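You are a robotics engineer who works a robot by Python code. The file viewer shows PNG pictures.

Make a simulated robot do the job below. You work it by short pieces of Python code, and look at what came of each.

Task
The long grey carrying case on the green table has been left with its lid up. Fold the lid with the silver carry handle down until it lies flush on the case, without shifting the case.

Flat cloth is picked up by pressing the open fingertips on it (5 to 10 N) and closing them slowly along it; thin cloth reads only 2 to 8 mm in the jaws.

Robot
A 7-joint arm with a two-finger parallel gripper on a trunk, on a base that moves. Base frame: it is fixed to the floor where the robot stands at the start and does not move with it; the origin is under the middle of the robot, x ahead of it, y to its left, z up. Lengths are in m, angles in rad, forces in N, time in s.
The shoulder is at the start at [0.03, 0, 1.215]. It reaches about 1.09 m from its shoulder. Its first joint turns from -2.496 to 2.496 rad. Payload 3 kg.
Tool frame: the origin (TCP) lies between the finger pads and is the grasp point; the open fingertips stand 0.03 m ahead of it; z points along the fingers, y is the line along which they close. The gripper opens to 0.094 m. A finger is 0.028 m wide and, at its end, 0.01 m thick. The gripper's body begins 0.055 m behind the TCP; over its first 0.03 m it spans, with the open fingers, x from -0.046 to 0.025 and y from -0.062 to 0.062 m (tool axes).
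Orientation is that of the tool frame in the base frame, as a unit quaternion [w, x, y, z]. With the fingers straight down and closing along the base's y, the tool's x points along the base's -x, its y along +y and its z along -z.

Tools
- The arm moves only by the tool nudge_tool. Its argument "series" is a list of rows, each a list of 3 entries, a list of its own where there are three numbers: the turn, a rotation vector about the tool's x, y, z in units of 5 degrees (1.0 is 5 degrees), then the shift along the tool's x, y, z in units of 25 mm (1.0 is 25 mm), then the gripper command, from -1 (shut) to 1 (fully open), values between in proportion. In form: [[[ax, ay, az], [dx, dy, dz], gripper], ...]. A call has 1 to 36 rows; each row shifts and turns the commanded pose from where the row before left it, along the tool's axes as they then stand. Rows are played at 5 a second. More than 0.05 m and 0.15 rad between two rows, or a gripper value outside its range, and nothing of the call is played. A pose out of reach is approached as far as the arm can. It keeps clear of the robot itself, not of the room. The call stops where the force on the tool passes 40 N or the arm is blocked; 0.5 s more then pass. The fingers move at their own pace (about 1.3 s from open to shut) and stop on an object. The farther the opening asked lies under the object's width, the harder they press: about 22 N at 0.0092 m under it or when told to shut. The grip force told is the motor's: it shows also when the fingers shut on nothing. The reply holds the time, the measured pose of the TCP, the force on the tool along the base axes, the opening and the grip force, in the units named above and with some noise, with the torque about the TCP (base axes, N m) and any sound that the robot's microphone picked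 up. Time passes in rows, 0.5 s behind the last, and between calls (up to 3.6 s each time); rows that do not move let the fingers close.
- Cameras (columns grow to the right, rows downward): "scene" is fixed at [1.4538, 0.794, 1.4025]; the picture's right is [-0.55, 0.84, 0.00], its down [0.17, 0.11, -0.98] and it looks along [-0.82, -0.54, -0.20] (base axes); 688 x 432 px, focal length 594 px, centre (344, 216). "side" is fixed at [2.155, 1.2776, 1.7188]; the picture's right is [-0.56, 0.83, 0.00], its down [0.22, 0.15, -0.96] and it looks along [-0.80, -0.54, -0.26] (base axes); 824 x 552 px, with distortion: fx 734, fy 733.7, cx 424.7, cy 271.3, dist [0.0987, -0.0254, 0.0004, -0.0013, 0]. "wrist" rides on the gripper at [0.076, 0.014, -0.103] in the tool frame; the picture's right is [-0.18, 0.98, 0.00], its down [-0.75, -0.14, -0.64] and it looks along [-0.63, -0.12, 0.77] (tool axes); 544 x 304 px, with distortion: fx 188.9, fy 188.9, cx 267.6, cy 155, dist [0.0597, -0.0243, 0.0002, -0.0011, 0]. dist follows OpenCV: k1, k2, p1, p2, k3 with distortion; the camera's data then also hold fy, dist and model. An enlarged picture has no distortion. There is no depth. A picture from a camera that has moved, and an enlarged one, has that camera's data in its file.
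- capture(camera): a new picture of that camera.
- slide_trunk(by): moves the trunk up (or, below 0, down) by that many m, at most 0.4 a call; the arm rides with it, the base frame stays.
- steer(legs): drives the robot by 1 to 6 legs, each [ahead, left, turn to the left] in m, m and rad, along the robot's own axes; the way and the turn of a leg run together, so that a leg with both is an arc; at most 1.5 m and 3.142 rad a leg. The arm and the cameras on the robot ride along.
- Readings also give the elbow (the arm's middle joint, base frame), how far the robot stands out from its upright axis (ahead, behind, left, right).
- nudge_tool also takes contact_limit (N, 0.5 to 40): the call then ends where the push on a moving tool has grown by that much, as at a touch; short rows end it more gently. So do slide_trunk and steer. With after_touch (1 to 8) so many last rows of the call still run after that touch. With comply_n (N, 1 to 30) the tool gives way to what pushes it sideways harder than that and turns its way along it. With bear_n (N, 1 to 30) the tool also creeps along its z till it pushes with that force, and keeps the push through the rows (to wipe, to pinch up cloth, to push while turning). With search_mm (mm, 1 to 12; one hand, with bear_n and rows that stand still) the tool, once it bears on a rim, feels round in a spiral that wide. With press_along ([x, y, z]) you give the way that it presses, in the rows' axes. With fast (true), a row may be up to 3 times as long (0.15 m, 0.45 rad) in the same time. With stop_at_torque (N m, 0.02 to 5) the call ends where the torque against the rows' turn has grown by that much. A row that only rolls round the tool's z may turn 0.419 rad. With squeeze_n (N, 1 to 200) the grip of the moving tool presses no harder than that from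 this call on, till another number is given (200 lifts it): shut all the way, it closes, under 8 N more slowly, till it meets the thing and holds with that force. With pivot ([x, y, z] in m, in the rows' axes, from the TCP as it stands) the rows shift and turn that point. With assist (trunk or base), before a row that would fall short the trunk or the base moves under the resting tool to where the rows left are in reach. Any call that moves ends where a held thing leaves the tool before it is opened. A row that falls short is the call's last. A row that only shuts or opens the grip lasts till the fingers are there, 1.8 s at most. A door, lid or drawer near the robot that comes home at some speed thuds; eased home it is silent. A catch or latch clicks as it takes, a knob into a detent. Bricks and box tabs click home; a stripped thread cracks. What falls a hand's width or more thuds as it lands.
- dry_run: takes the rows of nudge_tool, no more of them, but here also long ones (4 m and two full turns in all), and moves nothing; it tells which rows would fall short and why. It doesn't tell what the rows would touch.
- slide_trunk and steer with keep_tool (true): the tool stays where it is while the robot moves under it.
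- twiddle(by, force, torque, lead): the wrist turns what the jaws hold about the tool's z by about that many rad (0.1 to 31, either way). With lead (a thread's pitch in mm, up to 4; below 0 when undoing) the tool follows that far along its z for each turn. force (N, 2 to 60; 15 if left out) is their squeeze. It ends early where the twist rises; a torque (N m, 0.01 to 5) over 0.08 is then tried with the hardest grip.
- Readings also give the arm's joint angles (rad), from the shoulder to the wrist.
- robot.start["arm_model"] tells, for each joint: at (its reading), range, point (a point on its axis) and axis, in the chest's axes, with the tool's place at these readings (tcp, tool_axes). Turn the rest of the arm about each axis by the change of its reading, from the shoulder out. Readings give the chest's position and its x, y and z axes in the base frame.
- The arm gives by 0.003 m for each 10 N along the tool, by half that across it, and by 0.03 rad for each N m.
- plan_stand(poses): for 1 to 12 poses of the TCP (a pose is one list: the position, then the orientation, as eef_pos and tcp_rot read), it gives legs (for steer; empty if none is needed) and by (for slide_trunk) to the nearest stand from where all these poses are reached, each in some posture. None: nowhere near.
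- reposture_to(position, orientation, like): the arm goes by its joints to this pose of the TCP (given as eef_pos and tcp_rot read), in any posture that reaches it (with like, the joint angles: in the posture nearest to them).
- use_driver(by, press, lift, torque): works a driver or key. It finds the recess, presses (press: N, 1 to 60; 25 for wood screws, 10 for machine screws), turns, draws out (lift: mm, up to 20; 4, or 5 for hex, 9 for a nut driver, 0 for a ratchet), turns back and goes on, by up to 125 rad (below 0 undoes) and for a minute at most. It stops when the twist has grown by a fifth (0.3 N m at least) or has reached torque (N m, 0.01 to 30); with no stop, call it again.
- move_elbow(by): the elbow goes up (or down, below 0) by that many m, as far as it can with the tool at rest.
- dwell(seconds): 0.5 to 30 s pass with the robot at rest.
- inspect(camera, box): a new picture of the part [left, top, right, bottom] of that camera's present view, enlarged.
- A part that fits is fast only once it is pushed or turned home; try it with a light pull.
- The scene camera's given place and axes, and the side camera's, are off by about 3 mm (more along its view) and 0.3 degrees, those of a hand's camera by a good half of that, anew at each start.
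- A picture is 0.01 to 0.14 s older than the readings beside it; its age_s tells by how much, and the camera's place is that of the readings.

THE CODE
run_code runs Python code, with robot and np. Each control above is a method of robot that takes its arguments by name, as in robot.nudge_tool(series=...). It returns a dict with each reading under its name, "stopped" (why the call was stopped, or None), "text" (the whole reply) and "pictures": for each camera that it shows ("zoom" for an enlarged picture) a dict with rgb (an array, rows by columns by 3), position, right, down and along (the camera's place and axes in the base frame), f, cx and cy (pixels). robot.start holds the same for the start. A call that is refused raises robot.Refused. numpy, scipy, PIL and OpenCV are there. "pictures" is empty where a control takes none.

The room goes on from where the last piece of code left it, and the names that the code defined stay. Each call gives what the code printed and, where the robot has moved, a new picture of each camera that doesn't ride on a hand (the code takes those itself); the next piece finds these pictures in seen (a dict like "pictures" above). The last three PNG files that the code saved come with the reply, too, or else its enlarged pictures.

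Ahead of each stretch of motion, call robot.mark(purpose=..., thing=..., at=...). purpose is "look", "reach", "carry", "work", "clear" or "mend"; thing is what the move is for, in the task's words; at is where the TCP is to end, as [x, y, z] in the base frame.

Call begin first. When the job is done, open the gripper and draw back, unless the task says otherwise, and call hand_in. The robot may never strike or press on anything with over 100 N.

Request:
begin()

```text
The code runs in /workdir/runs/start0.
t: 0.0
eef_pos: [0.5044, -0.133, 1.3701]
tcp_rot: [0.001, 0.0, 1.0, 0.0]
contact_force: [0.6, -0.4, 0.7]
torque: [0.02, 0.0, 0.01]
grip_width: 0.0941
finger_force: 0.1
joint angles: [0.297, 0.134, -0.021, 0.358, 0.042, 0.435, -0.291]
elbow: [0.304, -0.0749, 1.7068]
trunk travel left (down, up): [-0.307, 0.083]
robot x, y, heading: [0.0032, -0.0023, -0.001]
stands out: [0.568, 0.265, 0.238, 0.235]
chest position: [0.0027, 0.0, 1.2993]
chest axes: [[1.0, 0.0, -0.0021], [0.0, 1.0, 0.0002], [0.0021, -0.0002, 1.0]]
at 0 s; pictures: scene, side
```

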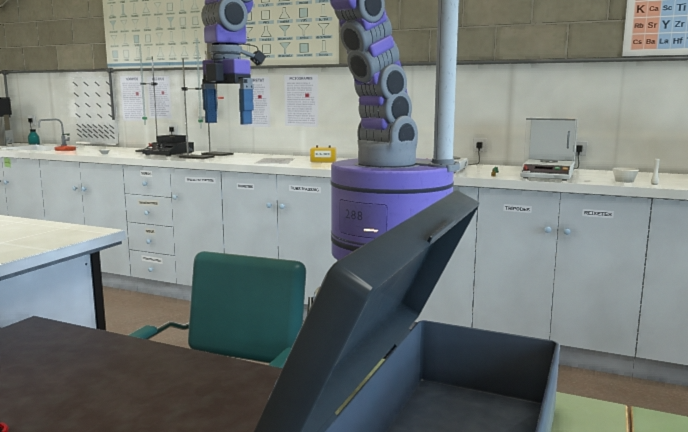

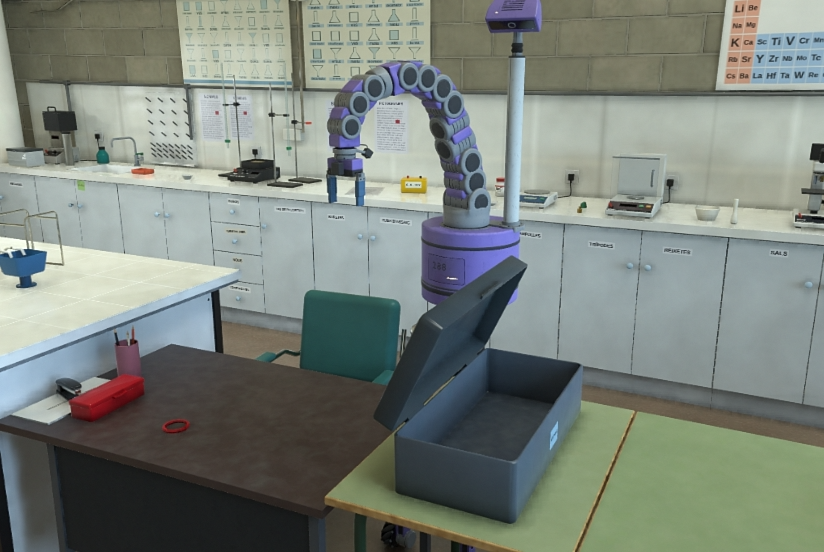

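```python
from PIL import Image
print(robot.start.keys())
print(robot.start['arm_model'])
for k,p in robot.start['pictures'].items():
    print(k,{a:b for a,b in p.items() if a!='rgb'})
r1=robot.inspect(camera='side',box=[350,240,620,540])
r2=robot.inspect(camera='scene',box=[240,180,580,432])
r3=robot.capture(camera='wrist')
for i,r in enumerate([r1,r2,r3]):
    for k,p in r['pictures'].items():
        print(k,p['rgb'].shape,{a:b for a,b in p.items() if a!='rgb'})
        Image.fromarray(p['rgb']).save(f'a{i}.png')
```

```text
dict_keys(['stopped', 'text', 't', 'eef_pos', 'tcp_rot', 'contact_force', 'torque', 'grip_width', 'finger_force', 'joint angles', 'elbow', 'trunk travel left (down, up)', 'robot x, y, heading', 'stands out', 'chest position', 'chest axes', 'pictures', 'arm_model'])
{'at': [0.2974, 0.13439, -0.02182, 0.35832, 0.04189, 0.43459, -0.29147], 'range': [[-2.46091, 2.46091], [-0.41888, 0.64577], [-0.62832, 0.62832], [-0.29671, 0.64577], [-2.86234, 2.86234], [-0.68068, 0.68068], [-3.00197, 3.00197]], 'point': [[0.0275, 0.0002, -0.0841], [0.0531, -0.0077, 0.1343], [0.1044, -0.022, 0.2598], [0.3009, -0.0724, 0.4081], [0.3639, -0.0913, 0.3904], [0.498, -0.1314, 0.2689], [0.4982, -0.1315, 0.2089]], 'axis': [[0.0021, -0.0002, -1.0], [0.8791, 2.8683, 0.0013], [1.7606, -0.5392, -0.7806], [1.1061, 3.8408, -0.1584], [0.9248, -0.2771, -0.2608], [0.8616, 2.8736, 0.0022], [0.0034, -0.0002, -1.0]], 'slides': [False, False, False, False, False, False, False], 'tcp': [0.4986, -0.1315, 0.0739], 'tool_axes': [[-1.0, -0.0002, -0.0034], [-0.0002, 1.0, -0.0002], [0.0034, -0.0002, -1.0]]}
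scene {'position': array([1.4538, 0.794 , 1.4025]), 'right': array([-0.5498,  0.8353,  0.    ]), 'down': array([ 0.169 ,  0.1112, -0.9793]), 'along': array([-0.818 , -0.5385, -0.2023]), 'f': 593.5, 'cx': 344.0, 'cy': 216.0, 'age_s': 0.084}
wrist {'position': array([ 0.4273, -0.1174,  1.4723]), 'right': array([0.1829, 0.9831, 0.0011]), 'down': array([ 0.7546, -0.1411,  0.6408]), 'along': array([ 0.6302, -0.1163, -0.7677]), 'f': 188.9, 'cx': 267.6, 'cy': 155.0, 'fy': 188.9, 'dist': array([ 0.0597, -0.0243,  0.0002, -0.0011,  0.    ]), 'model': 'radial', 'age_s': 0.091}
side {'position': array([2.155 , 1.2776, 1.7188]), 'right': array([-0.5646,  0.8253,  0.    ]), 'down': array([ 0.2174,  0.1487, -0.9647]), 'along': array([-0.7962, -0.5447, -0.2634]), 'f': 734.0, 'cx': 424.7, 'cy': 271.3, 'fy': 733.7, 'dist': array([ 0.0987, -0.0254,  0.0004, -0.0013,  0.    ]), 'model': 'radial', 'age_s': 0.077}
zoom (549, 824, 3) {'position': array([2.155 , 1.2776, 1.7188]), 'right': array([-0.5646,  0.8253,  0.    ]), 'down': array([ 0.2174,  0.1487, -0.9647]), 'along': array([-0.7962, -0.5447, -0.2634]), 'f': 1359.5, 'cx': 301.2, 'cy': 57.8, 'age_s': 0.077}
zoom (432, 688, 3) {'position': array([1.4538, 0.794 , 1.4025]), 'right': array([-0.5498,  0.8353,  0.    ]), 'down': array([ 0.169 ,  0.1112, -0.9793]), 'along': array([-0.818 , -0.5385, -0.2023]), 'f': 1017.4, 'cx': 230.9, 'cy': 61.7, 'age_s': 0.084}
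wrist (304, 544, 3) {'position': array([ 0.4273, -0.1174,  1.4723]), 'right': array([0.1829, 0.9831, 0.0011]), 'down': array([ 0.7546, -0.1411,  0.6408]), 'along': array([ 0.6302, -0.1163, -0.7677]), 'f': 188.9, 'cx': 267.6, 'cy': 155.0, 'fy': 188.9, 'dist': array([ 0.0597, -0.0243,  0.0002, -0.0011,  0.    ]), 'model': 'radial', 'age_s': 0.091}
at 0 s; pictures: a0.png, a1.png, a2.png
```

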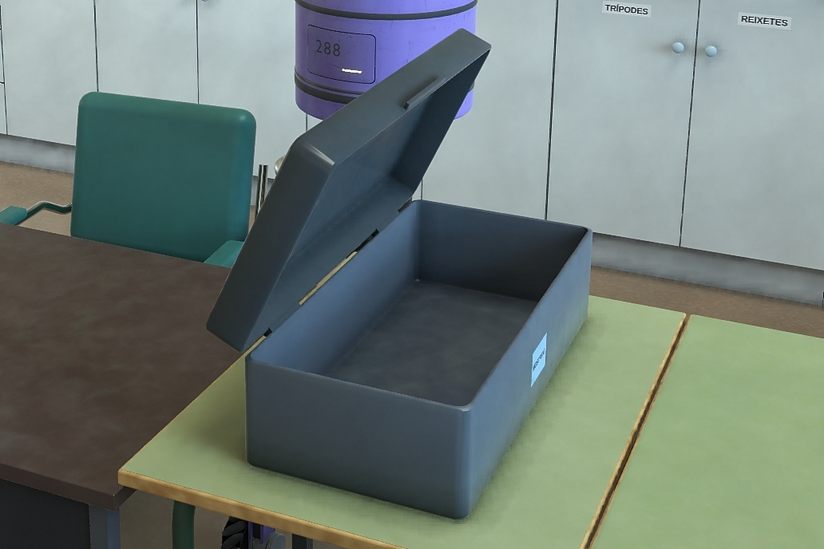

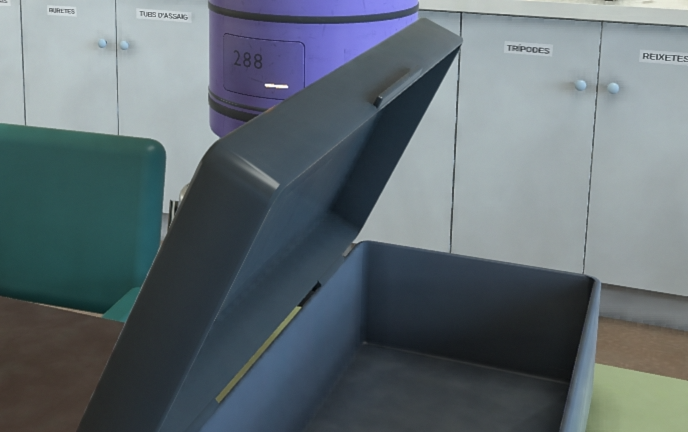

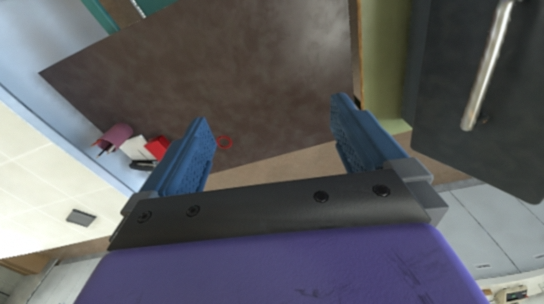

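```python
import cv2
Z={}
def zoom(name,cam,box):
    r=robot.inspect(camera=cam,box=box)
    p=r['pictures']['zoom']; Z[name]=p
    Image.fromarray(p['rgb']).save(name+'.png')
    print(name,p['rgb'].shape,{a:b for a,b in p.items() if a!='rgb'})
    return p
Z['a0']=r1['pictures']['zoom'];Z['a1']=r2['pictures']['zoom'];Z['a2']=r3['pictures']['wrist']
zoom('w1','wrist',[340,0,544,230])
zoom('s1','side',[360,300,600,460])
zoom('s2','side',[340,400,580,552])
```

```text
w1 (307, 544, 3) {'position': array([ 0.4273, -0.1174,  1.4723]), 'right': array([0.1829, 0.9831, 0.0011]), 'down': array([ 0.7546, -0.1411,  0.6408]), 'along': array([ 0.6302, -0.1163, -0.7677]), 'f': 241.6, 'cx': 147.3, 'cy': 211.9, 'age_s': 0.091}
s1 (549, 824, 3) {'position': array([2.155 , 1.2776, 1.7188]), 'right': array([-0.5646,  0.8253,  0.    ]), 'down': array([ 0.2174,  0.1487, -0.9647]), 'along': array([-0.7962, -0.5447, -0.2634]), 'f': 2529.9, 'cx': 222.6, 'cy': -97.6, 'age_s': 0.077}
s2 (549, 824, 3) {'position': array([2.155 , 1.2776, 1.7188]), 'right': array([-0.5646,  0.8253,  0.    ]), 'down': array([ 0.2174,  0.1487, -0.9647]), 'along': array([-0.7962, -0.5447, -0.2634]), 'f': 2535.0, 'cx': 290.9, 'cy': -410.3, 'age_s': 0.077}
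at 0 s; pictures: w1.png, s1.png, s2.png
```

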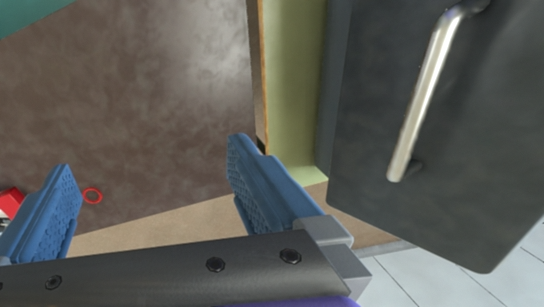

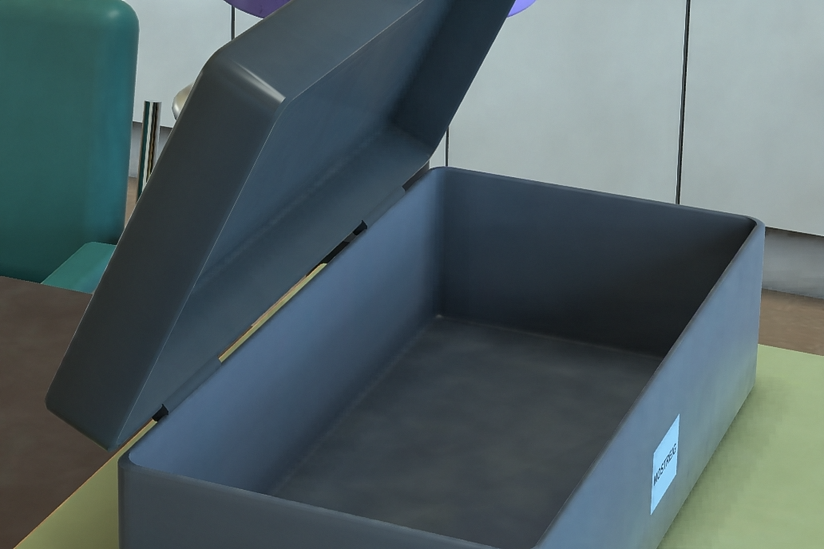

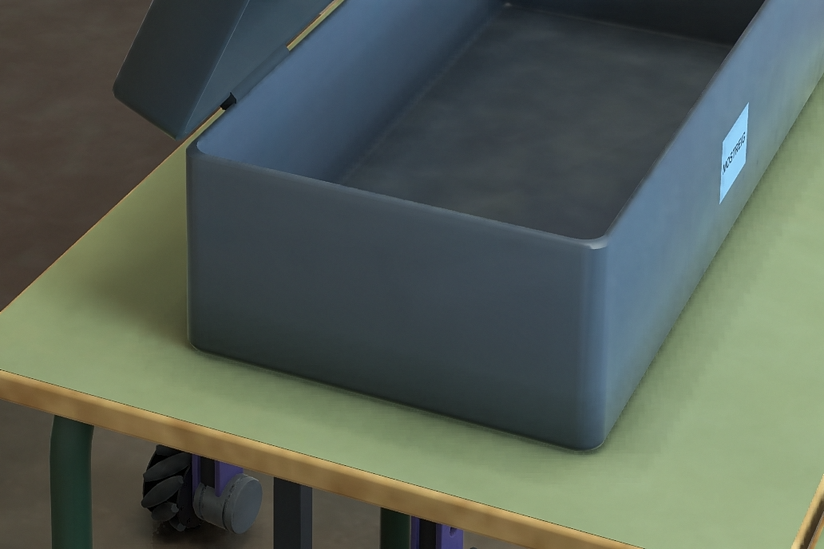

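```python
def ray(p,uv):
    if 'dist' in p:
        K=np.array([[p['f'],0,p['cx']],[0,p.get('fy',p['f']),p['cy']],[0,0,1]])
        x,y=cv2.undistortPoints(np.array([[uv]],float),K,np.array(p['dist']))[0,0]
    else:
        x=(uv[0]-p['cx'])/p['f'];y=(uv[1]-p['cy'])/p['f']
    d=p['right']*x+p['down']*y+p['along']
    return np.array(p['position']),d/np.linalg.norm(d)
def proj(p,X):
    X=np.atleast_2d(X)-p['position']
    c=np.stack([X@p['right'],X@p['down'],X@p['along']],1)
    if 'dist' in p:
        K=np.array([[p['f'],0,p['cx']],[0,p.get('fy',p['f']),p['cy']],[0,0,1]])
        return cv2.projectPoints(c,np.zeros(3),np.zeros(3),K,np.array(p['dist']))[0][:,0]
    return np.stack([p['cx']+p['f']*c[:,0]/c[:,2],p['cy']+p['f']*c[:,1]/c[:,2]],1)
def tri(obs):
    A=np.zeros((3,3));b=np.zeros(3)
    for n,uv in obs:
        o,d=ray(Z[n],uv);M=np.eye(3)-np.outer(d,d);A+=M;b+=M@o
    X=np.linalg.solve(A,b)
    return X,[np.round(proj(Z[n],X)[0]-uv,1) for n,uv in obs]
np.set_printoptions(precision=4,suppress=True)
for nm,o in dict(farR=[('a0',(591,230)),('a1',(599,279))],farH=[('a0',(415,200)),('a1',(360,241))],
  lidFarRim=[('a0',(491,46)),('a1',(462,40))],lidFarTop=[('a0',(462,28)),('a1',(421,17))],
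  lidNearRim=[('a0',(333,165)),('a1',(279,188))],lidNearTop=[('a0',(302,135)),('a1',(214,140))],
  lidNearTop3=[('a0',(302,135)),('a1',(214,140)),('w1',(487,275))],
  lidNearBackTop=[('a0',(206,328)),('w1',(326,203))],
  tableCorner=[('a0',(118,472)),('w1',(268,195))],
  ).items():
    print(nm,*tri(o))
Z['side']=robot.start['pictures']['side'];Z['scene']=robot.start['pictures']['scene']
print('ring',*tri([('side',(176,426)),('w1',(92,196))]))
```

```text
farR [0.2796 0.5396 0.9077] [array([ 0.1, -1.3]), array([-0.2,  1.8])]
farH [0.3084 0.2427 0.9006] [array([ 0.1, -0.8]), array([-0.2,  1. ])]
lidFarRim [0.3068 0.3691 1.182 ] [array([-0.4, -0.5]), array([0.4, 0.6])]
lidFarTop [0.3091 0.3179 1.2047] [array([-0.9, -0.9]), array([1.1, 1.2])]
lidNearRim [0.971  0.5096 1.212 ] [array([-0.2, -0.5]), array([0.3, 0.9])]
lidNearTop [0.9089 0.424  1.2128] [array([-1.6,  0. ]), array([ 2.7, -0. ])]
lidNearTop3 [0.9018 0.4195 1.2103] [array([-1.4, -0.2]), array([3.2, 0.1]), array([-0.6,  0.1])]
lidNearBackTop [0.9283 0.2967 0.9376] [array([ 2.6, -0.1]), array([-1.2,  0.7])]
tableCorner [1.0211 0.2217 0.7532] [array([1.7, 0.2]), array([-0.5,  0.4])]
ring [ 0.9342 -0.4307  0.7128] [array([0.7, 0.4]), array([-0.3,  0.5])]
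at 0 s; pictures: none, as the robot has not moved
```

```python
zoom('s3','side',[400,245,550,345])
zoom('c1','scene',[300,280,570,432])
zoom('w2','wrist',[400,0,544,150])
```

```text
s3 (549, 824, 3) {'position': array([2.155 , 1.2776, 1.7188]), 'right': array([-0.5646,  0.8253,  0.    ]), 'down': array([ 0.2174,  0.1487, -0.9647]), 'along': array([-0.7962, -0.5447, -0.2634]), 'f': 4032.5, 'cx': 136.4, 'cy': 144.6, 'age_s': 0.077}
c1 (432, 688, 3) {'position': array([1.4538, 0.794 , 1.4025]), 'right': array([-0.5498,  0.8353,  0.    ]), 'down': array([ 0.169 ,  0.1112, -0.9793]), 'along': array([-0.818 , -0.5385, -0.2023]), 'f': 1512.2, 'cx': 112.1, 'cy': -118.4, 'age_s': 0.084}
w2 (307, 544, 3) {'position': array([ 0.4273, -0.1174,  1.4723]), 'right': array([0.1829, 0.9831, 0.0011]), 'down': array([ 0.7546, -0.1411,  0.6408]), 'along': array([ 0.6302, -0.1163, -0.7677]), 'f': 360.6, 'cx': -47.9, 'cy': 316.3, 'age_s': 0.091}
at 0 s; pictures: s3.png, c1.png, w2.png
```

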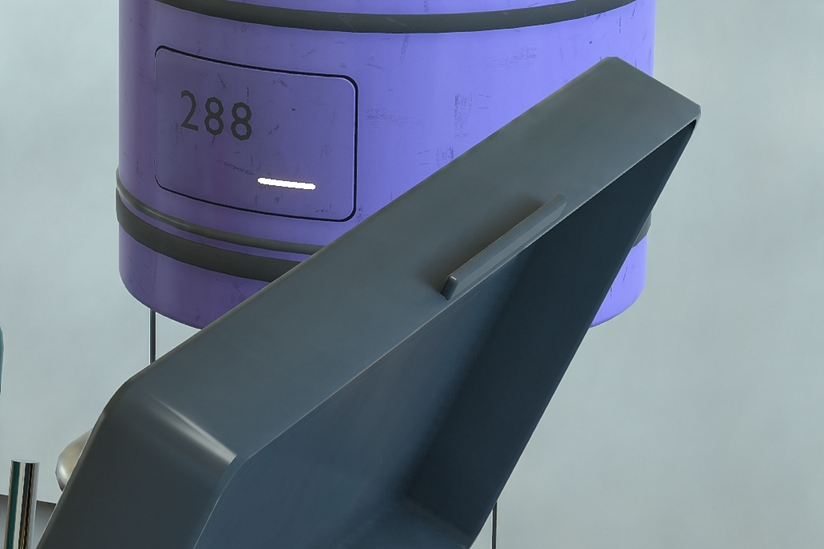

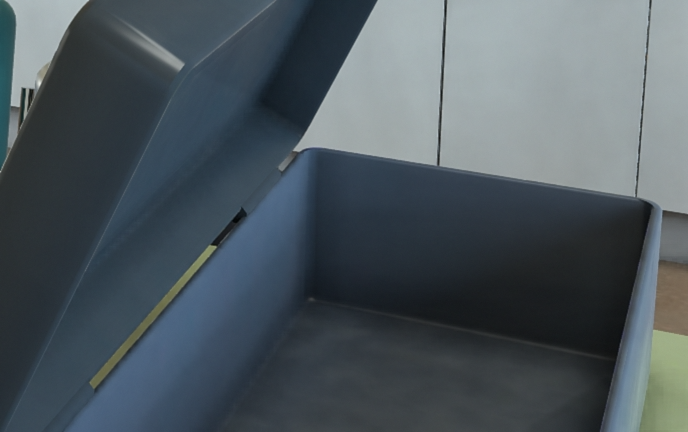

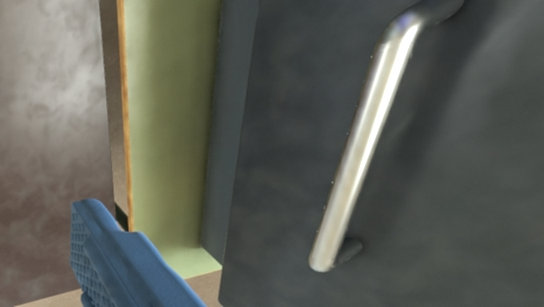

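```python
from scipy.optimize import least_squares
from scipy.spatial.transform import Rotation as Rot
names=['ox','oy','oz','yaw','L','W','H','T','th','e']
def frame(P):
    c,s=np.cos(P[3]),np.sin(P[3])
    return np.array(P[:3]),np.array([[c,-s,0],[s,c,0],[0,0,1]])
def body(P,a,b,c):
    O,R=frame(P);return O+R@np.array([a*P[4]/2,b*P[5],-c*P[6]])
def lidm(P,u,v,w,th=None):
    O,R=frame(P);th=P[8] if th is None else th;e=P[9]
    return O+R@np.array([u,-e+(v+e)*np.cos(th)-w*np.sin(th),(v+e)*np.sin(th)+w*np.cos(th)])
def lid(P,a,b,c,th=None): return lidm(P,a*P[4]/2,b*P[5],c*P[7],th)
E=[ # picture, fn, end a, end b, points
('c1',body,(-1,0,0),(-1,1,0),[(330,149),(440,166),(630,196)]),
('s1',body,(-1,0,0),(-1,1,0),[(460,168),(680,205),(740,215)]),
('s2',body,(1,0,0),(1,1,0),[(230,163),(560,243)]),
('s2',body,(1,0,1),(1,1,1),[(220,356),(560,447)]),
('a0',body,(1,1,1),(-1,1,1),[(480,497),(580,333)]),
('s1',body,(1,1,0),(-1,1,0),[(560,521),(740,256)]),
('s3',lid,(1,1,1),(-1,1,1),[(200,328),(400,193),(580,73)]),
('s3',lid,(1,1,0),(-1,1,0),[(270,437),(400,341),(660,146)]),
('a1',lid,(1,1,1),(-1,1,1),[(240,126),(400,29)]),
('w1',lid,(1,0,1),(1,1,1),[(340,211),(470,270)]),
('w1',lid,(1,0,1),(-1,0,1),[(329,180),(350,20)]),
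('w1',lid,(1,1,1),(-1,1,1),[(505,258),(540,221)]),
('s1',lid,(1,0,1),(1,1,1),[(62,366),(150,177),(190,92)]),
('s1',lid,(1,0,1),(1,0,0),[(60,417),(100,443)]),
('s1',lid,(-1,0,0),(-1,1,0),[(445,133),(505,22)]),
('a1',lid,(-1,0,0),(-1,1,0),[(372,212),(450,66)]),
('a1',lid,(1,0,1),(1,1,1),[(90,400),(190,182)]),
('w1',body,(1,0,1),(-1,0,1),[(315,155),(326,20)]),
]
def res(P):
    r=[]
    for n,fn,a,b,pts in E:
        A,B=fn(P,*a),fn(P,*b)
        for uv in pts:
            o,d=ray(Z[n],uv);nn=np.cross(d,B-A);nn/=np.linalg.norm(nn)
            r.append(1000*nn@(A-o))
    r.append((P[9]-0.005)*200)
    return np.array(r)
P0=[0.62,0.31,0.9,0.2,0.65,0.3,0.15,0.06,1.15,0.005]
sol=least_squares(res,P0);P=sol.x
print(dict(zip(names,np.round(P,4))),np.round(res(P),1))
def overlay(n,P,th=None,extra=[],sc=1):
    p=Z[n];im=cv2.resize(p['rgb'].copy(),None,fx=sc,fy=sc,interpolation=cv2.INTER_CUBIC)
    import itertools
    for fn,col in((lambda *a:body(P,*a),(255,0,0)),(lambda *a:lid(P,*a,th=th),(255,255,0))):
        cs=list(itertools.product((-1,1),(0,1),(0,1)))
        for a in cs:
            for b in cs:
                if a<b and sum(x!=y for x,y in zip(a,b))==1:
                    X=np.linspace(fn(*a),fn(*b),30);X=X[((X-p['position'])@p['along'])>0.4*np.linalg.norm(X-p['position'],axis=1)]
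                    if len(X)>1:
                        cv2.polylines(im,[np.round(proj(p,X)*sc*16).astype(np.int32)],False,col,1,cv2.LINE_AA,4)
    for X in extra:
        q=proj(p,X)[0]*sc;cv2.circle(im,(int(q[0]),int(q[1])),3,(0,255,0),-1)
    Image.fromarray(im).save('o_'+n+'.png')
for n in('a0','a1','w1'):overlay(n,P,sc=1.5)
```

```text
{'ox': np.float64(0.625), 'oy': np.float64(0.3022), 'oz': np.float64(0.9105), 'yaw': np.float64(0.1612), 'L': np.float64(0.6098), 'W': np.float64(0.2965), 'H': np.float64(0.1482), 'T': np.float64(0.0568), 'th': np.float64(1.1275), 'e': np.float64(0.0078)} [ 1.4  1.7  1.7 -1.2 -1.9 -2.1 -1.9 -4.6 -0.9 -1.7  2.6 -0.4  2.7  3.2
  0.7  0.6 -0.2  0.3 -0.8 -2.2  0.7  1.4  5.7  4.8 -0.9  1.9 -3.  -3.8
 -0.5  1.6  2.2 -1.4 -0.2 -1.1 -1.1 -0.6  2.2  0.2  1.4 -2.8  0.2  0.6]
at 0 s; pictures: o_a0.png, o_a1.png, o_w1.png
```

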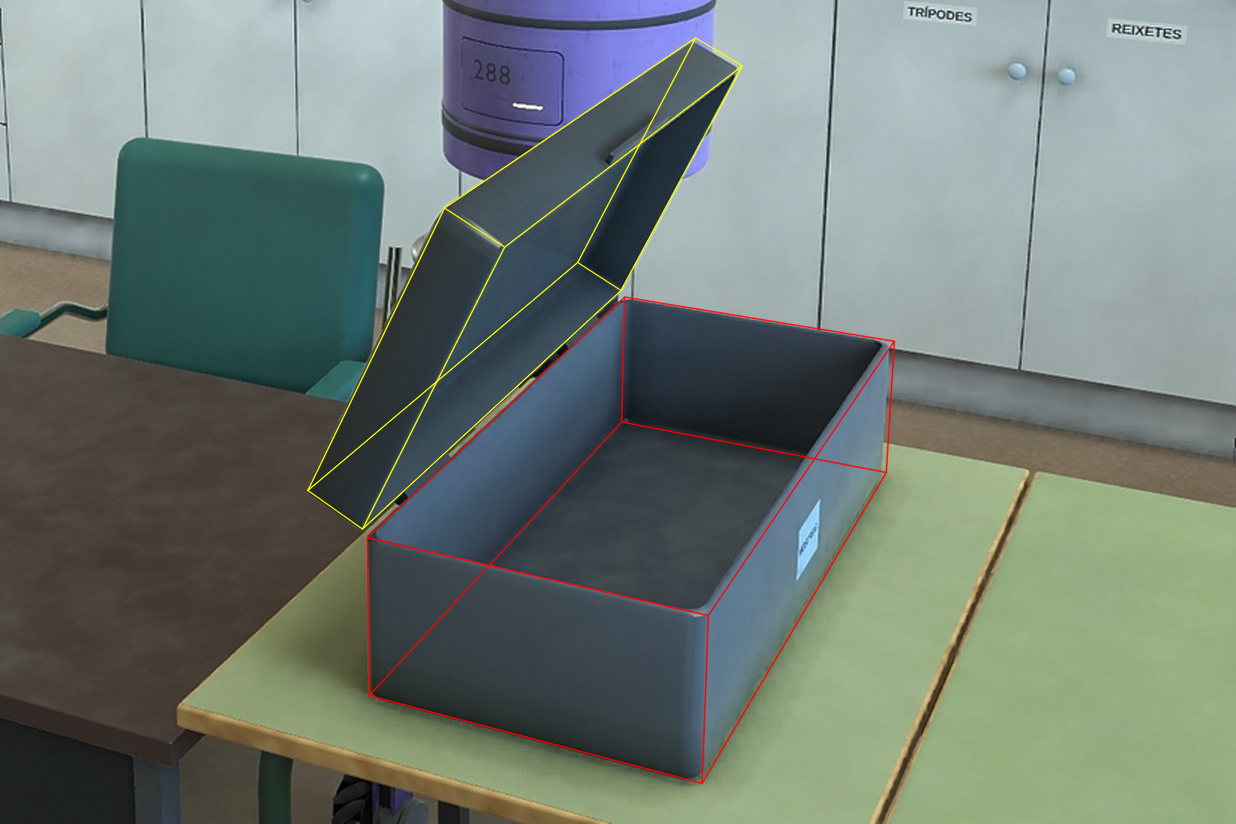

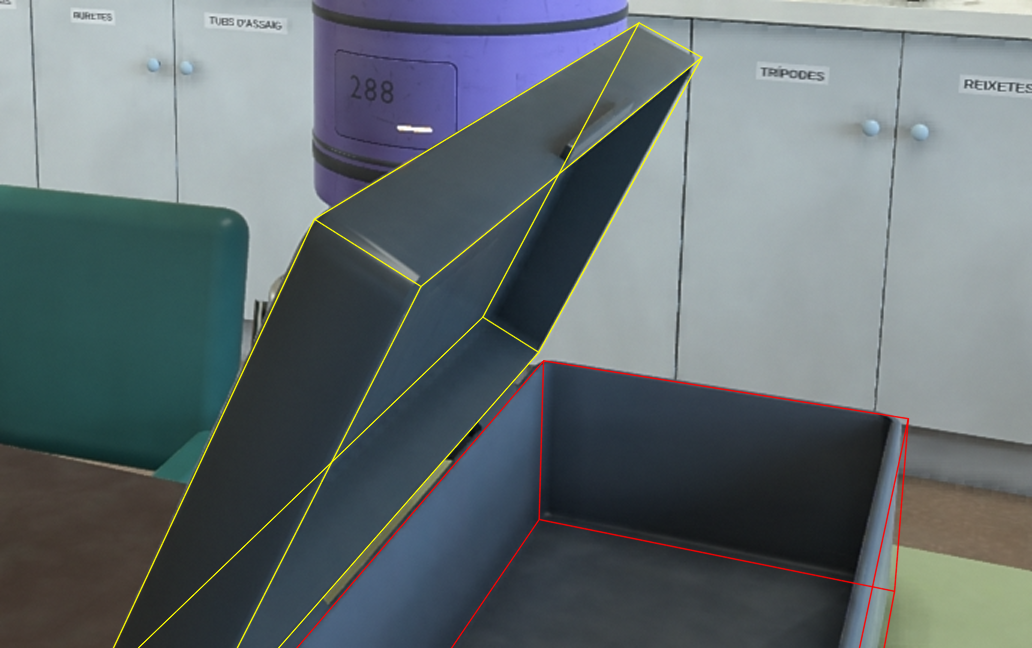

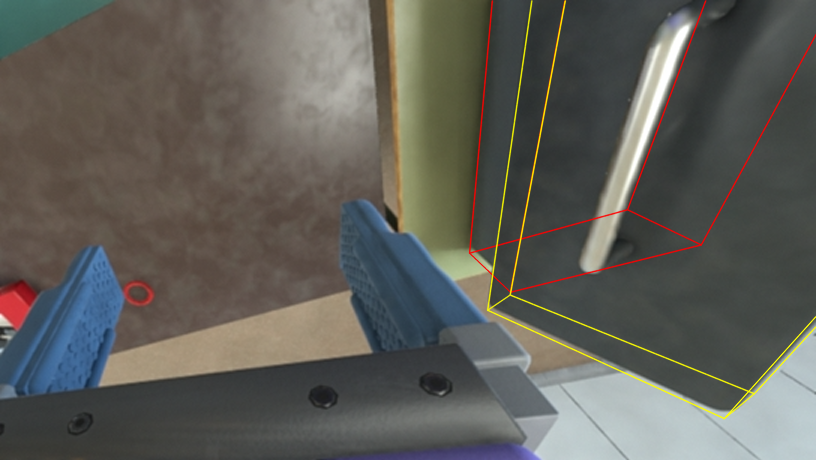

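```python
def lidframe(P,th=None):
    o=lidm(P,0,0,0,th);R=np.stack([lidm(P,1,0,0,th)-o,lidm(P,0,1,0,th)-o,lidm(P,0,0,1,th)-o],1);return o,R
def hit(n,uv,ax,val,th=None):
    o,R=lidframe(P,th);c,d=ray(Z[n],uv);c=R.T@(c-o);d=R.T@d
    return c+d*(val-c[ax])/d[ax]
for uv in [(352,249),(450,8)]: print('foot',hit('w2',uv,2,P[7]))
for uv in [(320,264),(350,185),(380,95),(400,35)]: print('bar',hit('w2',uv,1,P[5]/2))
for uv in [(334,183),(366,190)]: print('bar edges',hit('w2',uv,1,P[5]/2))
print('side',hit('s3',(57,465),1,P[5]/2),hit('s3',(57,465),0,0.1),hit('s3',(57,465),0,-0.1))
print('scene',hit('c1',(36,76),1,P[5]/2),hit('c1',(36,76),0,0.1),hit('c1',(36,76),0,-0.1))
X,e=tri([('s3',(62,465)),('c1',(40,76)),('w2',(320,264))]);o,R=lidframe(P);print(X,e,R.T@(X-o))
zoom('s4','side',[385,305,445,355])
zoom('c2','scene',[290,280,350,330])
zoom('s5','side',[230,270,470,430])
```

```text
foot [0.1139 0.1496 0.0568]
foot [-0.1266  0.1511  0.0568]
bar [0.1025 0.1482 0.1145]
bar [0.0046 0.1482 0.1089]
bar [-0.0817  0.1482  0.111 ]
bar [-0.127   0.1482  0.1121]
bar edges [-0.0126  0.1482  0.1397]
bar edges [0.0279 0.1482 0.0732]
side [0.1286 0.1482 0.1144] [0.1    0.1318 0.1223] [-0.1     0.0167  0.1772]
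scene [0.1185 0.1482 0.1172] [0.1    0.1377 0.1227] [-0.1     0.0239  0.1822]
[0.7391 0.2728 1.0967] [array([ 9., -7.]), array([3. , 2.5]), array([-6.6,  2.7])] [0.1079 0.1435 0.1156]
s4 (549, 824, 3) {'position': array([2.155 , 1.2776, 1.7188]), 'right': array([-0.5646,  0.8253,  0.    ]), 'down': array([ 0.2174,  0.1487, -0.9647]), 'along': array([-0.7962, -0.5447, -0.2634]), 'f': 8078.1, 'cx': 518.6, 'cy': -370.7, 'age_s': 0.077}
c2 (432, 688, 3) {'position': array([1.4538, 0.794 , 1.4025]), 'right': array([-0.5498,  0.8353,  0.    ]), 'down': array([ 0.169 ,  0.1112, -0.9793]), 'along': array([-0.818 , -0.5385, -0.2023]), 'f': 5127.5, 'cx': 551.4, 'cy': -553.0, 'age_s': 0.084}
s5 (549, 824, 3) {'position': array([2.155 , 1.2776, 1.7188]), 'right': array([-0.5646,  0.8253,  0.    ]), 'down': array([ 0.2174,  0.1487, -0.9647]), 'along': array([-0.7962, -0.5447, -0.2634]), 'f': 2531.6, 'cx': 666.9, 'cy': 4.4, 'age_s': 0.077}
at 0 s; pictures: s4.png, c2.png, s5.png
```

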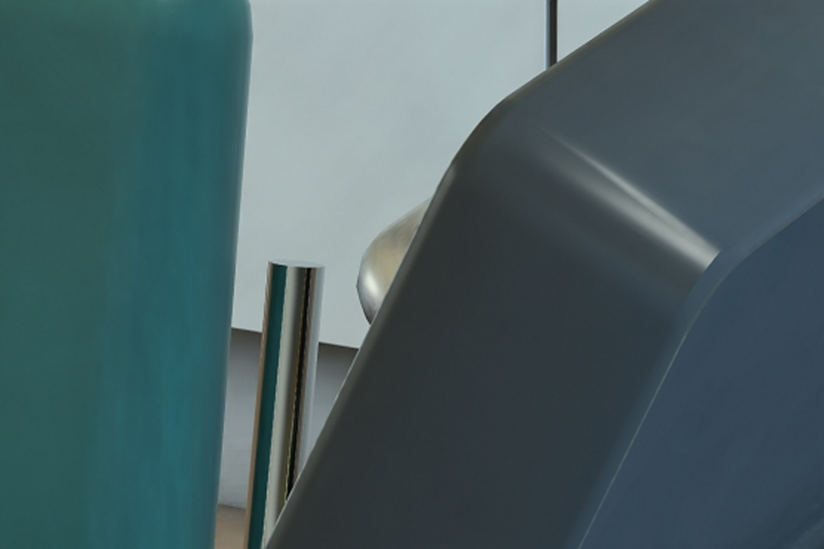

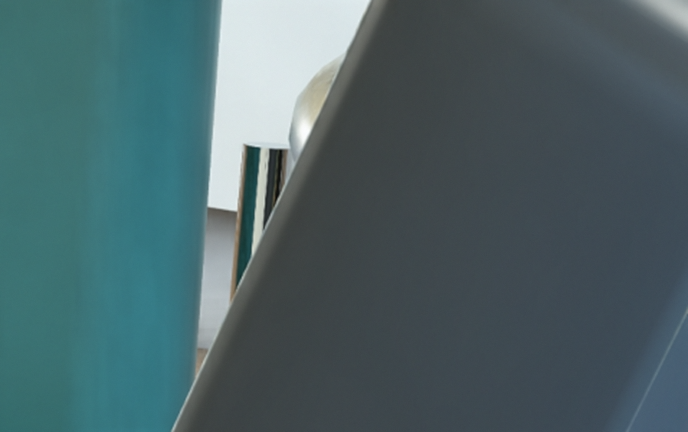

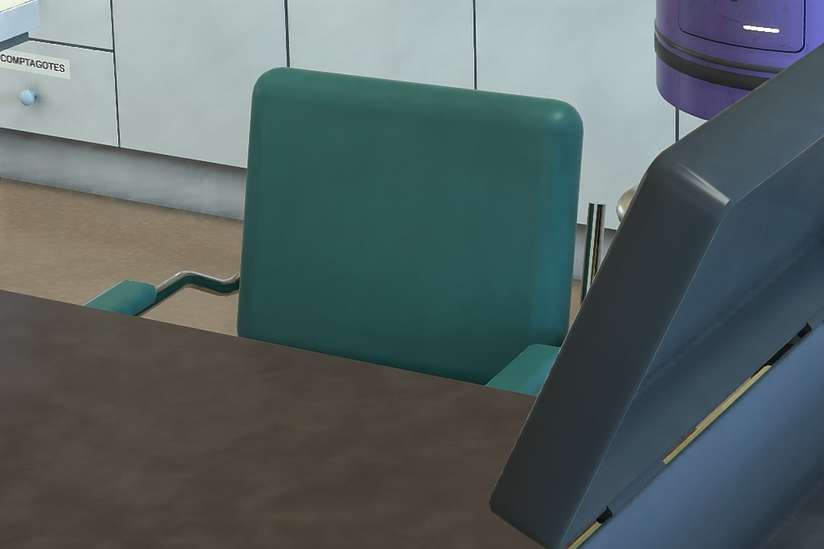

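```python
def q2R(q): return Rot.from_quat([q[1],q[2],q[3],q[0]]).as_matrix()
def R2q(R): q=Rot.from_matrix(R).as_quat();return [q[3],q[0],q[1],q[2]]
def pose(r): return np.array(r['eef_pos']),q2R(r['tcp_rot'])
def rows(p0,R0,poses):
    out=[]
    for p,R,g in poses:
        out.append([list(map(float,Rot.from_matrix(R0.T@R).as_rotvec()/np.radians(5))),list(map(float,R0.T@(p-p0)/0.025)),float(g)])
        p0,R0=p,R
    return out
def gcmd(w): return 2*w/0.094-1
hv,hw=P[5]/2,0.108
def toolR(phi):
    O,R=frame(P)
    return R@Rot.from_rotvec([phi,0,0]).as_matrix()@np.diag([-1,1,-1])
def interp(p0,R0,p1,R1,n,g0,g1,ease=True):
    rv=Rot.from_matrix(R0.T@R1).as_rotvec();out=[]
    for i in range(1,n+1):
        s=i/n
        if ease:s=0.5-0.5*np.cos(np.pi*s)
        out.append((p0+(p1-p0)*s,R0@Rot.from_rotvec(rv*s).as_matrix(),g0+(g1-g0)*s))
    return out
print('chair',*tri([('a0',(252,113)),('a1',(162,142))]))
p0,R0=pose(robot.start)
for dl in (0,10,20):
    d=np.radians(dl);th=P[8]
    G=lidm(P,0,hv,hw);RG=toolR(th-d);pre=G-0.10*RG[:,2]
    ps=interp(p0,R0,pre,RG,16,1,0.4)+interp(pre,RG,G,RG,4,.4,.4)
    ps+=[(lidm(P,0,hv,hw,t),toolR(t-d),-1) for t in np.linspace(th,0,12)[1:]]
    print(dl,G,pre,ps[-1][0]);print(robot.dry_run(series=rows(p0,R0,ps))['text'])
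```

```text
chair [ 0.048  -0.2822  0.8889] [array([ 0.8, -0.5]), array([-1. ,  0.5])]
0 [0.6311 0.2643 1.0978] [0.6456 0.1751 1.1407] [0.6012 0.4485 1.0185]
every row is in reach
10 [0.6311 0.2643 1.0978] [0.6442 0.1838 1.1557] [0.6012 0.4485 1.0185]
would fall short: row 31 (row 31: the arm can't take that pose from this posture; short by 0.018 m and 0.105 rad; no clear posture reaches the last pose from here; it does with the base 0.1 m ahead and 0.0 to the left; it does with the tool turned by [0.262, 0.035, 0.0] rad about the base axes; with assist the robot looks for a place from which the rows are in reach)
20 [0.6311 0.2643 1.0978] [0.6424 0.195  1.169 ] [0.6012 0.4485 1.0185]
would fall short: row 30, 31 (row 30: the arm can't take that pose from this posture; short by 0.018 m and 0.105 rad; no clear posture reaches the last pose from here; it does with the base 0.1 m ahead and 0.0 to the left; it does with the tool turned by [0.209, -0.14, 0.07] rad about the base axes; with assist the robot looks for a place from which the rows are in reach)
at 0 s; pictures: scene, side
```

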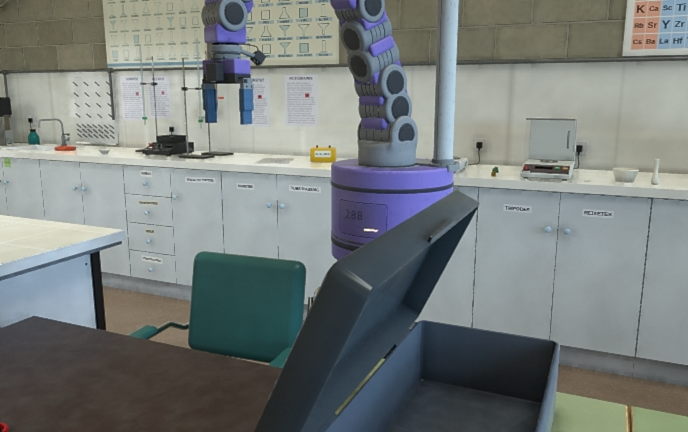

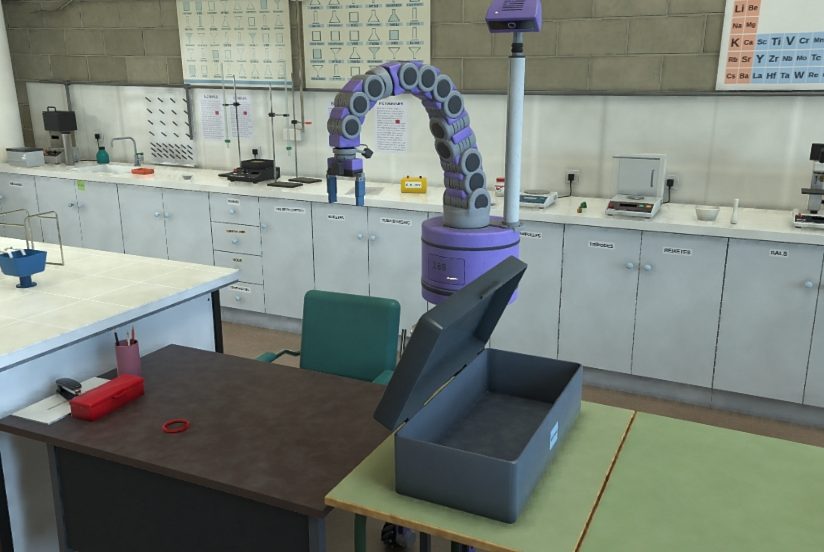

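```python
th=P[8];hu=-0.035
G=lidm(P,hu,hv,hw);RG=toolR(th);pre=G-0.085*RG[:,2]
gopen=gcmd(0.064)
app=interp(p0,R0,pre,RG,16,1,gopen)
ps=app+interp(pre,RG,G,RG,4,gopen,gopen)+[(lidm(P,hu,hv,hw,t),toolR(t),-1) for t in np.linspace(th,-0.07,12)[1:]]
t=robot.dry_run(series=rows(p0,R0,ps))['text'];print(t)
if 'every row' in t:
    robot.mark(purpose='reach',thing='silver carry handle of the lid',at=list(map(float,G)))
    r=robot.nudge_tool(series=rows(p0,R0,app));print(r['text'],pre,R2q(RG))
    Z['w3']=robot.capture(camera='wrist')['pictures']['wrist']
    overlay('w3',P,extra=[lidm(P,u,hv,hw) for u in(-.12,-.06,0,.06,.12)],sc=2.5)
```

```text
every row is in reach
t: 4.3
eef_pos: [0.6071, 0.1827, 1.1356]
tcp_rot: [-0.044, -0.067, 0.842, 0.534]
contact_force: [-0.4, -0.4, 0.5]
torque: [-0.02, 0.0, -0.03]
grip_width: 0.065
finger_force: 0.1
joint angles: [-0.374, 0.435, 0.382, 0.225, 0.757, 0.518, -0.778]
elbow: [0.4756, -0.036, 1.403]
joints allow a turn about the tool's z of: [3.665, -2.269]
trunk travel left (down, up): [-0.307, 0.083]
robot x, y, heading: [0.0032, -0.0023, -0.001]
stands out: [0.702, 0.265, 0.24, 0.235]
chest position: [0.004, 0.0007, 1.2996]
chest axes: [[1.0, 0.0, -0.0029], [0.0, 1.0, -0.0007], [0.0029, 0.0007, 1.0]] [0.6089 0.1829 1.1342] [np.float64(-0.043015162335198316), np.float64(-0.06804482129449647), np.float64(0.8425240889919576), np.float64(0.532609385546808)]
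at 4 s; pictures: scene, side, o_w3.png
```

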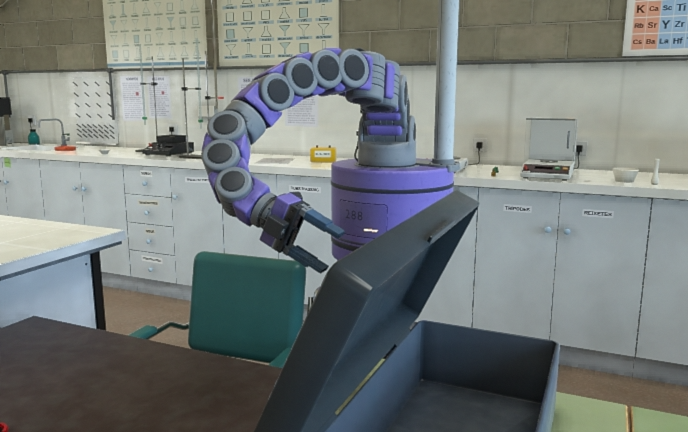

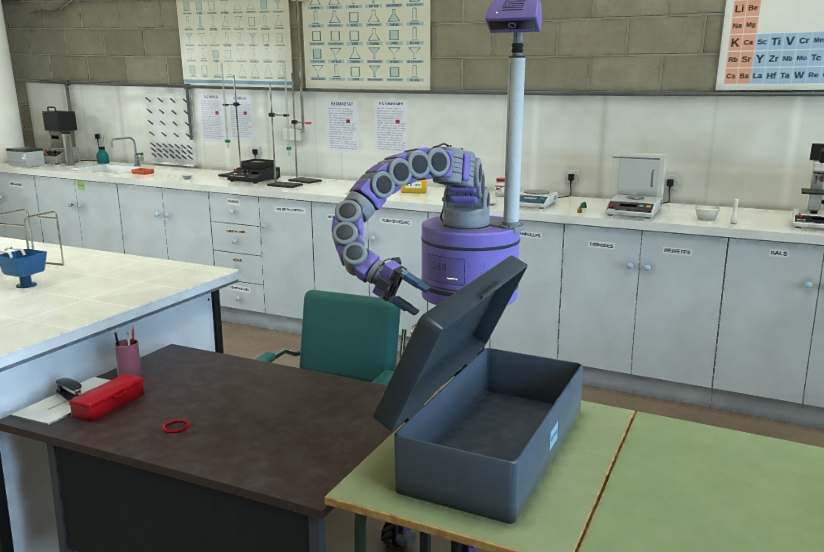

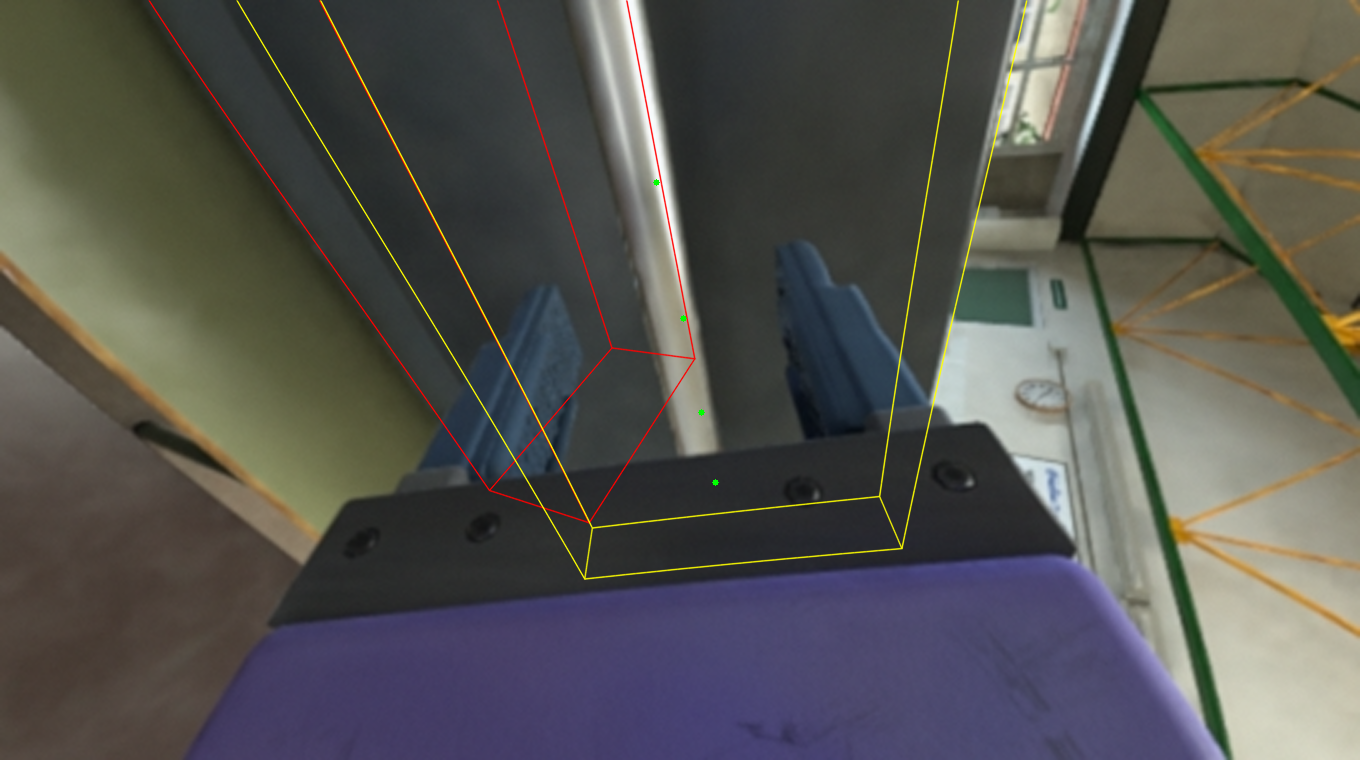

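```python
im=cv2.resize(Z['w3']['rgb'],None,fx=2.5,fy=2.5,interpolation=cv2.INTER_CUBIC)
Image.fromarray((255*(im/255.)**0.6).astype(np.uint8)).save('w3.png')
g=Z['w3']['rgb'].astype(float)
for row in (5,50,100,150):
    L_=g[row-1:row+2].mean(0);d=np.linalg.norm(np.diff(L_,axis=0),axis=1)
    pk=[(i+0.5,round(d[i],0)) for i in range(1,430) if d[i]>=d[i-1] and d[i]>d[i+1] and d[i]>4]
    print(row,[(a,float(b)) for a,b in pk])
```

```text
5 [(55.5, 5.0), (59.5, 8.0), (91.5, 7.0), (227.5, 16.0), (236.5, 35.0), (239.5, 24.0), (248.5, 43.0), (255.5, 74.0), (257.5, 72.0), (404.5, 85.0), (408.5, 43.0), (414.5, 69.0), (417.5, 52.0), (419.5, 13.0), (421.5, 7.0), (424.5, 12.0), (429.5, 32.0)]
50 [(5.5, 5.0), (7.5, 5.0), (9.5, 6.0), (11.5, 6.0), (79.5, 4.0), (82.5, 4.0), (84.5, 5.0), (90.5, 7.0), (95.5, 4.0), (118.5, 10.0), (246.5, 45.0), (249.5, 42.0), (257.5, 53.0), (264.5, 79.0), (394.5, 86.0), (397.5, 43.0), (400.5, 24.0), (403.5, 87.0), (407.5, 52.0), (411.5, 40.0), (413.5, 31.0), (417.5, 56.0), (420.5, 60.0), (428.5, 10.0)]
100 [(19.5, 4.0), (47.5, 6.0), (119.5, 5.0), (125.5, 8.0), (128.5, 4.0), (150.5, 11.0), (220.5, 4.0), (250.5, 13.0), (253.5, 26.0), (257.5, 18.0), (260.5, 8.0), (267.5, 63.0), (272.5, 93.0), (309.5, 10.0), (311.5, 12.0), (315.5, 7.0), (318.5, 9.0), (323.5, 11.0), (326.5, 24.0), (384.5, 22.0), (421.5, 12.0)]
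150 [(23.5, 15.0), (47.5, 16.0), (52.5, 11.0), (154.5, 4.0), (158.5, 4.0), (161.5, 7.0), (181.5, 8.0), (186.5, 7.0), (199.5, 14.0), (202.5, 15.0), (206.5, 11.0), (209.5, 9.0), (215.5, 11.0), (230.5, 17.0), (263.5, 18.0), (266.5, 46.0), (272.5, 8.0), (274.5, 7.0), (282.5, 59.0), (313.5, 23.0), (319.5, 8.0), (323.5, 6.0), (327.5, 7.0), (332.5, 5.0), (338.5, 10.0), (342.5, 11.0), (361.5, 24.0), (365.5, 31.0), (374.5, 100.0), (385.5, 8.0), (408.5, 6.0), (410.5, 5.0), (423.5, 54.0), (425.5, 47.0)]
at 4 s; pictures: w3.png
```

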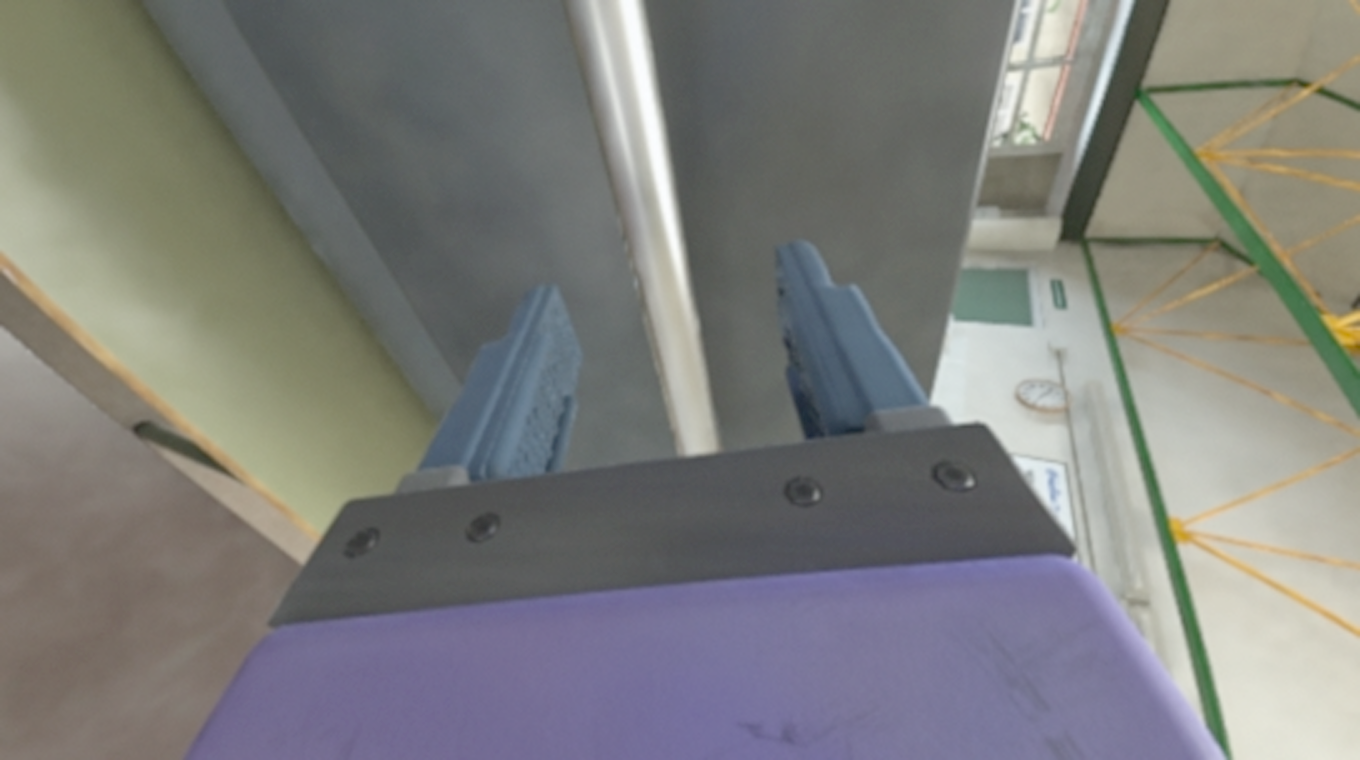

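```python
E2=E+[('w3',lid,(1,1,1),(-1,1,1),[(404.5,5),(394.5,50),(374.5,150)]),
('w3',lid,(1,0,1),(-1,0,1),[(91.5,5),(118.5,50),(150.5,100)]),
('w3',body,(1,0,1),(-1,0,1),[(59.5,5),(90.5,50),(125.5,100),(161.5,150)])]
HB=[('w3',(227.5,5)),('w3',(257.5,5)),('w3',(264.8,50)),('w3',(250.5,100)),('w3',(273,100)),('w3',(263.5,150)),('w3',(282.5,150)),
('w2',(334,183)),('w2',(366,190)),('w2',(368,70)),('w2',(407,70)),('w2',(314,248)),('w2',(341,250))]
camof={'a0':0,'s1':0,'s2':0,'s3':0,'s4':0,'a1':1,'c1':1,'c2':1,'w1':2,'w2':2,'w3':2}
def rayc(n,uv,C):
    p=Z[n];o,d=ray(p,uv);M=np.stack([p['right'],p['down'],p['along']],1);c=C[camof[n]]
    return o+M@c[:3],M@Rot.from_rotvec(c[3:]).as_matrix()@M.T@d
def dist(n,uv,C,A,B):
    o,d=rayc(n,uv,C);nn=np.cross(d,B-A);nn/=np.linalg.norm(nn);return nn@(A-o)
def res2(x):
    P=x[:10];hv,hw,hr=x[10:13];C=x[13:].reshape(3,6);r=[]
    for n,fn,a,b,pts in E2:
        for uv in pts:r.append(dist(n,uv,C,fn(P,*a),fn(P,*b))/0.002)
    for n,uv in HB:r.append((abs(dist(n,uv,C,lidm(P,-1,hv,hw),lidm(P,1,hv,hw)))-hr)/0.001)
    for n,uv in [('s4',(415,208))]:r.append((abs(dist(n,uv,C,lidm(P,-1,hv,hw),lidm(P,1,hv,hw)))-hr)/0.002)
    for n,uv in [('s1',(161,412)),('s1',(361,227)),('c1',(241,213))]:r.append(dist(n,uv,C,lidm(P,-1,-P[9],0),lidm(P,1,-P[9],0))/0.003)
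    r.append((hv-P[5]/2)/0.002)
    for i,s in enumerate((1,1,.6)):r+=list(C[i,:3]/(0.003*s))+list(C[i,3:]/(0.004*s))
    return np.array(r)
s2_=least_squares(res2,np.r_[P,hv,hw,0.011,np.zeros(18)],x_scale=0.01);x=s2_.x
sd=np.sqrt(np.diag(np.linalg.inv(s2_.jac.T@s2_.jac)))
print(x[:13],sd[:13],x[13:].reshape(3,6),np.round(res2(x),1),sep='\n')
print('old',G,'new',lidm(x[:10],hu,x[10],x[11]),'axis old',lidm(P,hu,-P[9],0),'new',lidm(x[:10],hu,-x[9],0))
```

```text
[0.6144 0.301  0.9068 0.1607 0.6146 0.2968 0.149  0.0582 1.1333 0.0067
 0.148  0.1088 0.0115]
[0.0052 0.0017 0.0021 0.0027 0.0053 0.0018 0.0018 0.0012 0.0049 0.0024
 0.0013 0.0021 0.0003]
[[ 0.0017 -0.0001 -0.0007  0.0007  0.0016 -0.0025]
 [ 0.0017  0.0006  0.0001 -0.0001  0.0022  0.0004]
 [ 0.0017 -0.0016  0.0024  0.0025 -0.0037  0.0001]]
[-0.1  0.  -0.   0.1 -0.1 -0.1 -0.4 -1.6  0.2  0.   0.5 -0.8  0.8  1.2
  0.3  0.4  0.1  0.4 -0.  -0.6  0.1  0.2  0.2  0.1 -0.2  0.6 -1.  -1.6
 -0.7  0.   0.2  0.2  0.8 -0.2 -0.4 -0.4  0.4  0.1  0.2 -0.6  0.3  0.8
  1.  -0.2 -0.   0.3  0.   0.1 -0.1  0.3  0.1 -1.2  0.3 -0.2  0.2 -0.8
  0.2 -0.2  0.1  1.7  0.9 -0.5 -0.2 -0.3  0.1  0.3  0.3  0.3 -0.2  0.6
 -0.  -0.2  0.2  0.4 -0.6  0.6  0.2  0.  -0.   0.5  0.1  0.9 -0.9  1.4
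  1.  -1.5  0. ]
old [0.5966 0.2587 1.0978] new [0.5862 0.2562 1.0931] axis old [0.5917 0.2889 0.9105] new [0.581  0.2887 0.9068]
at 4 s; pictures: none, as the robot has not moved
```

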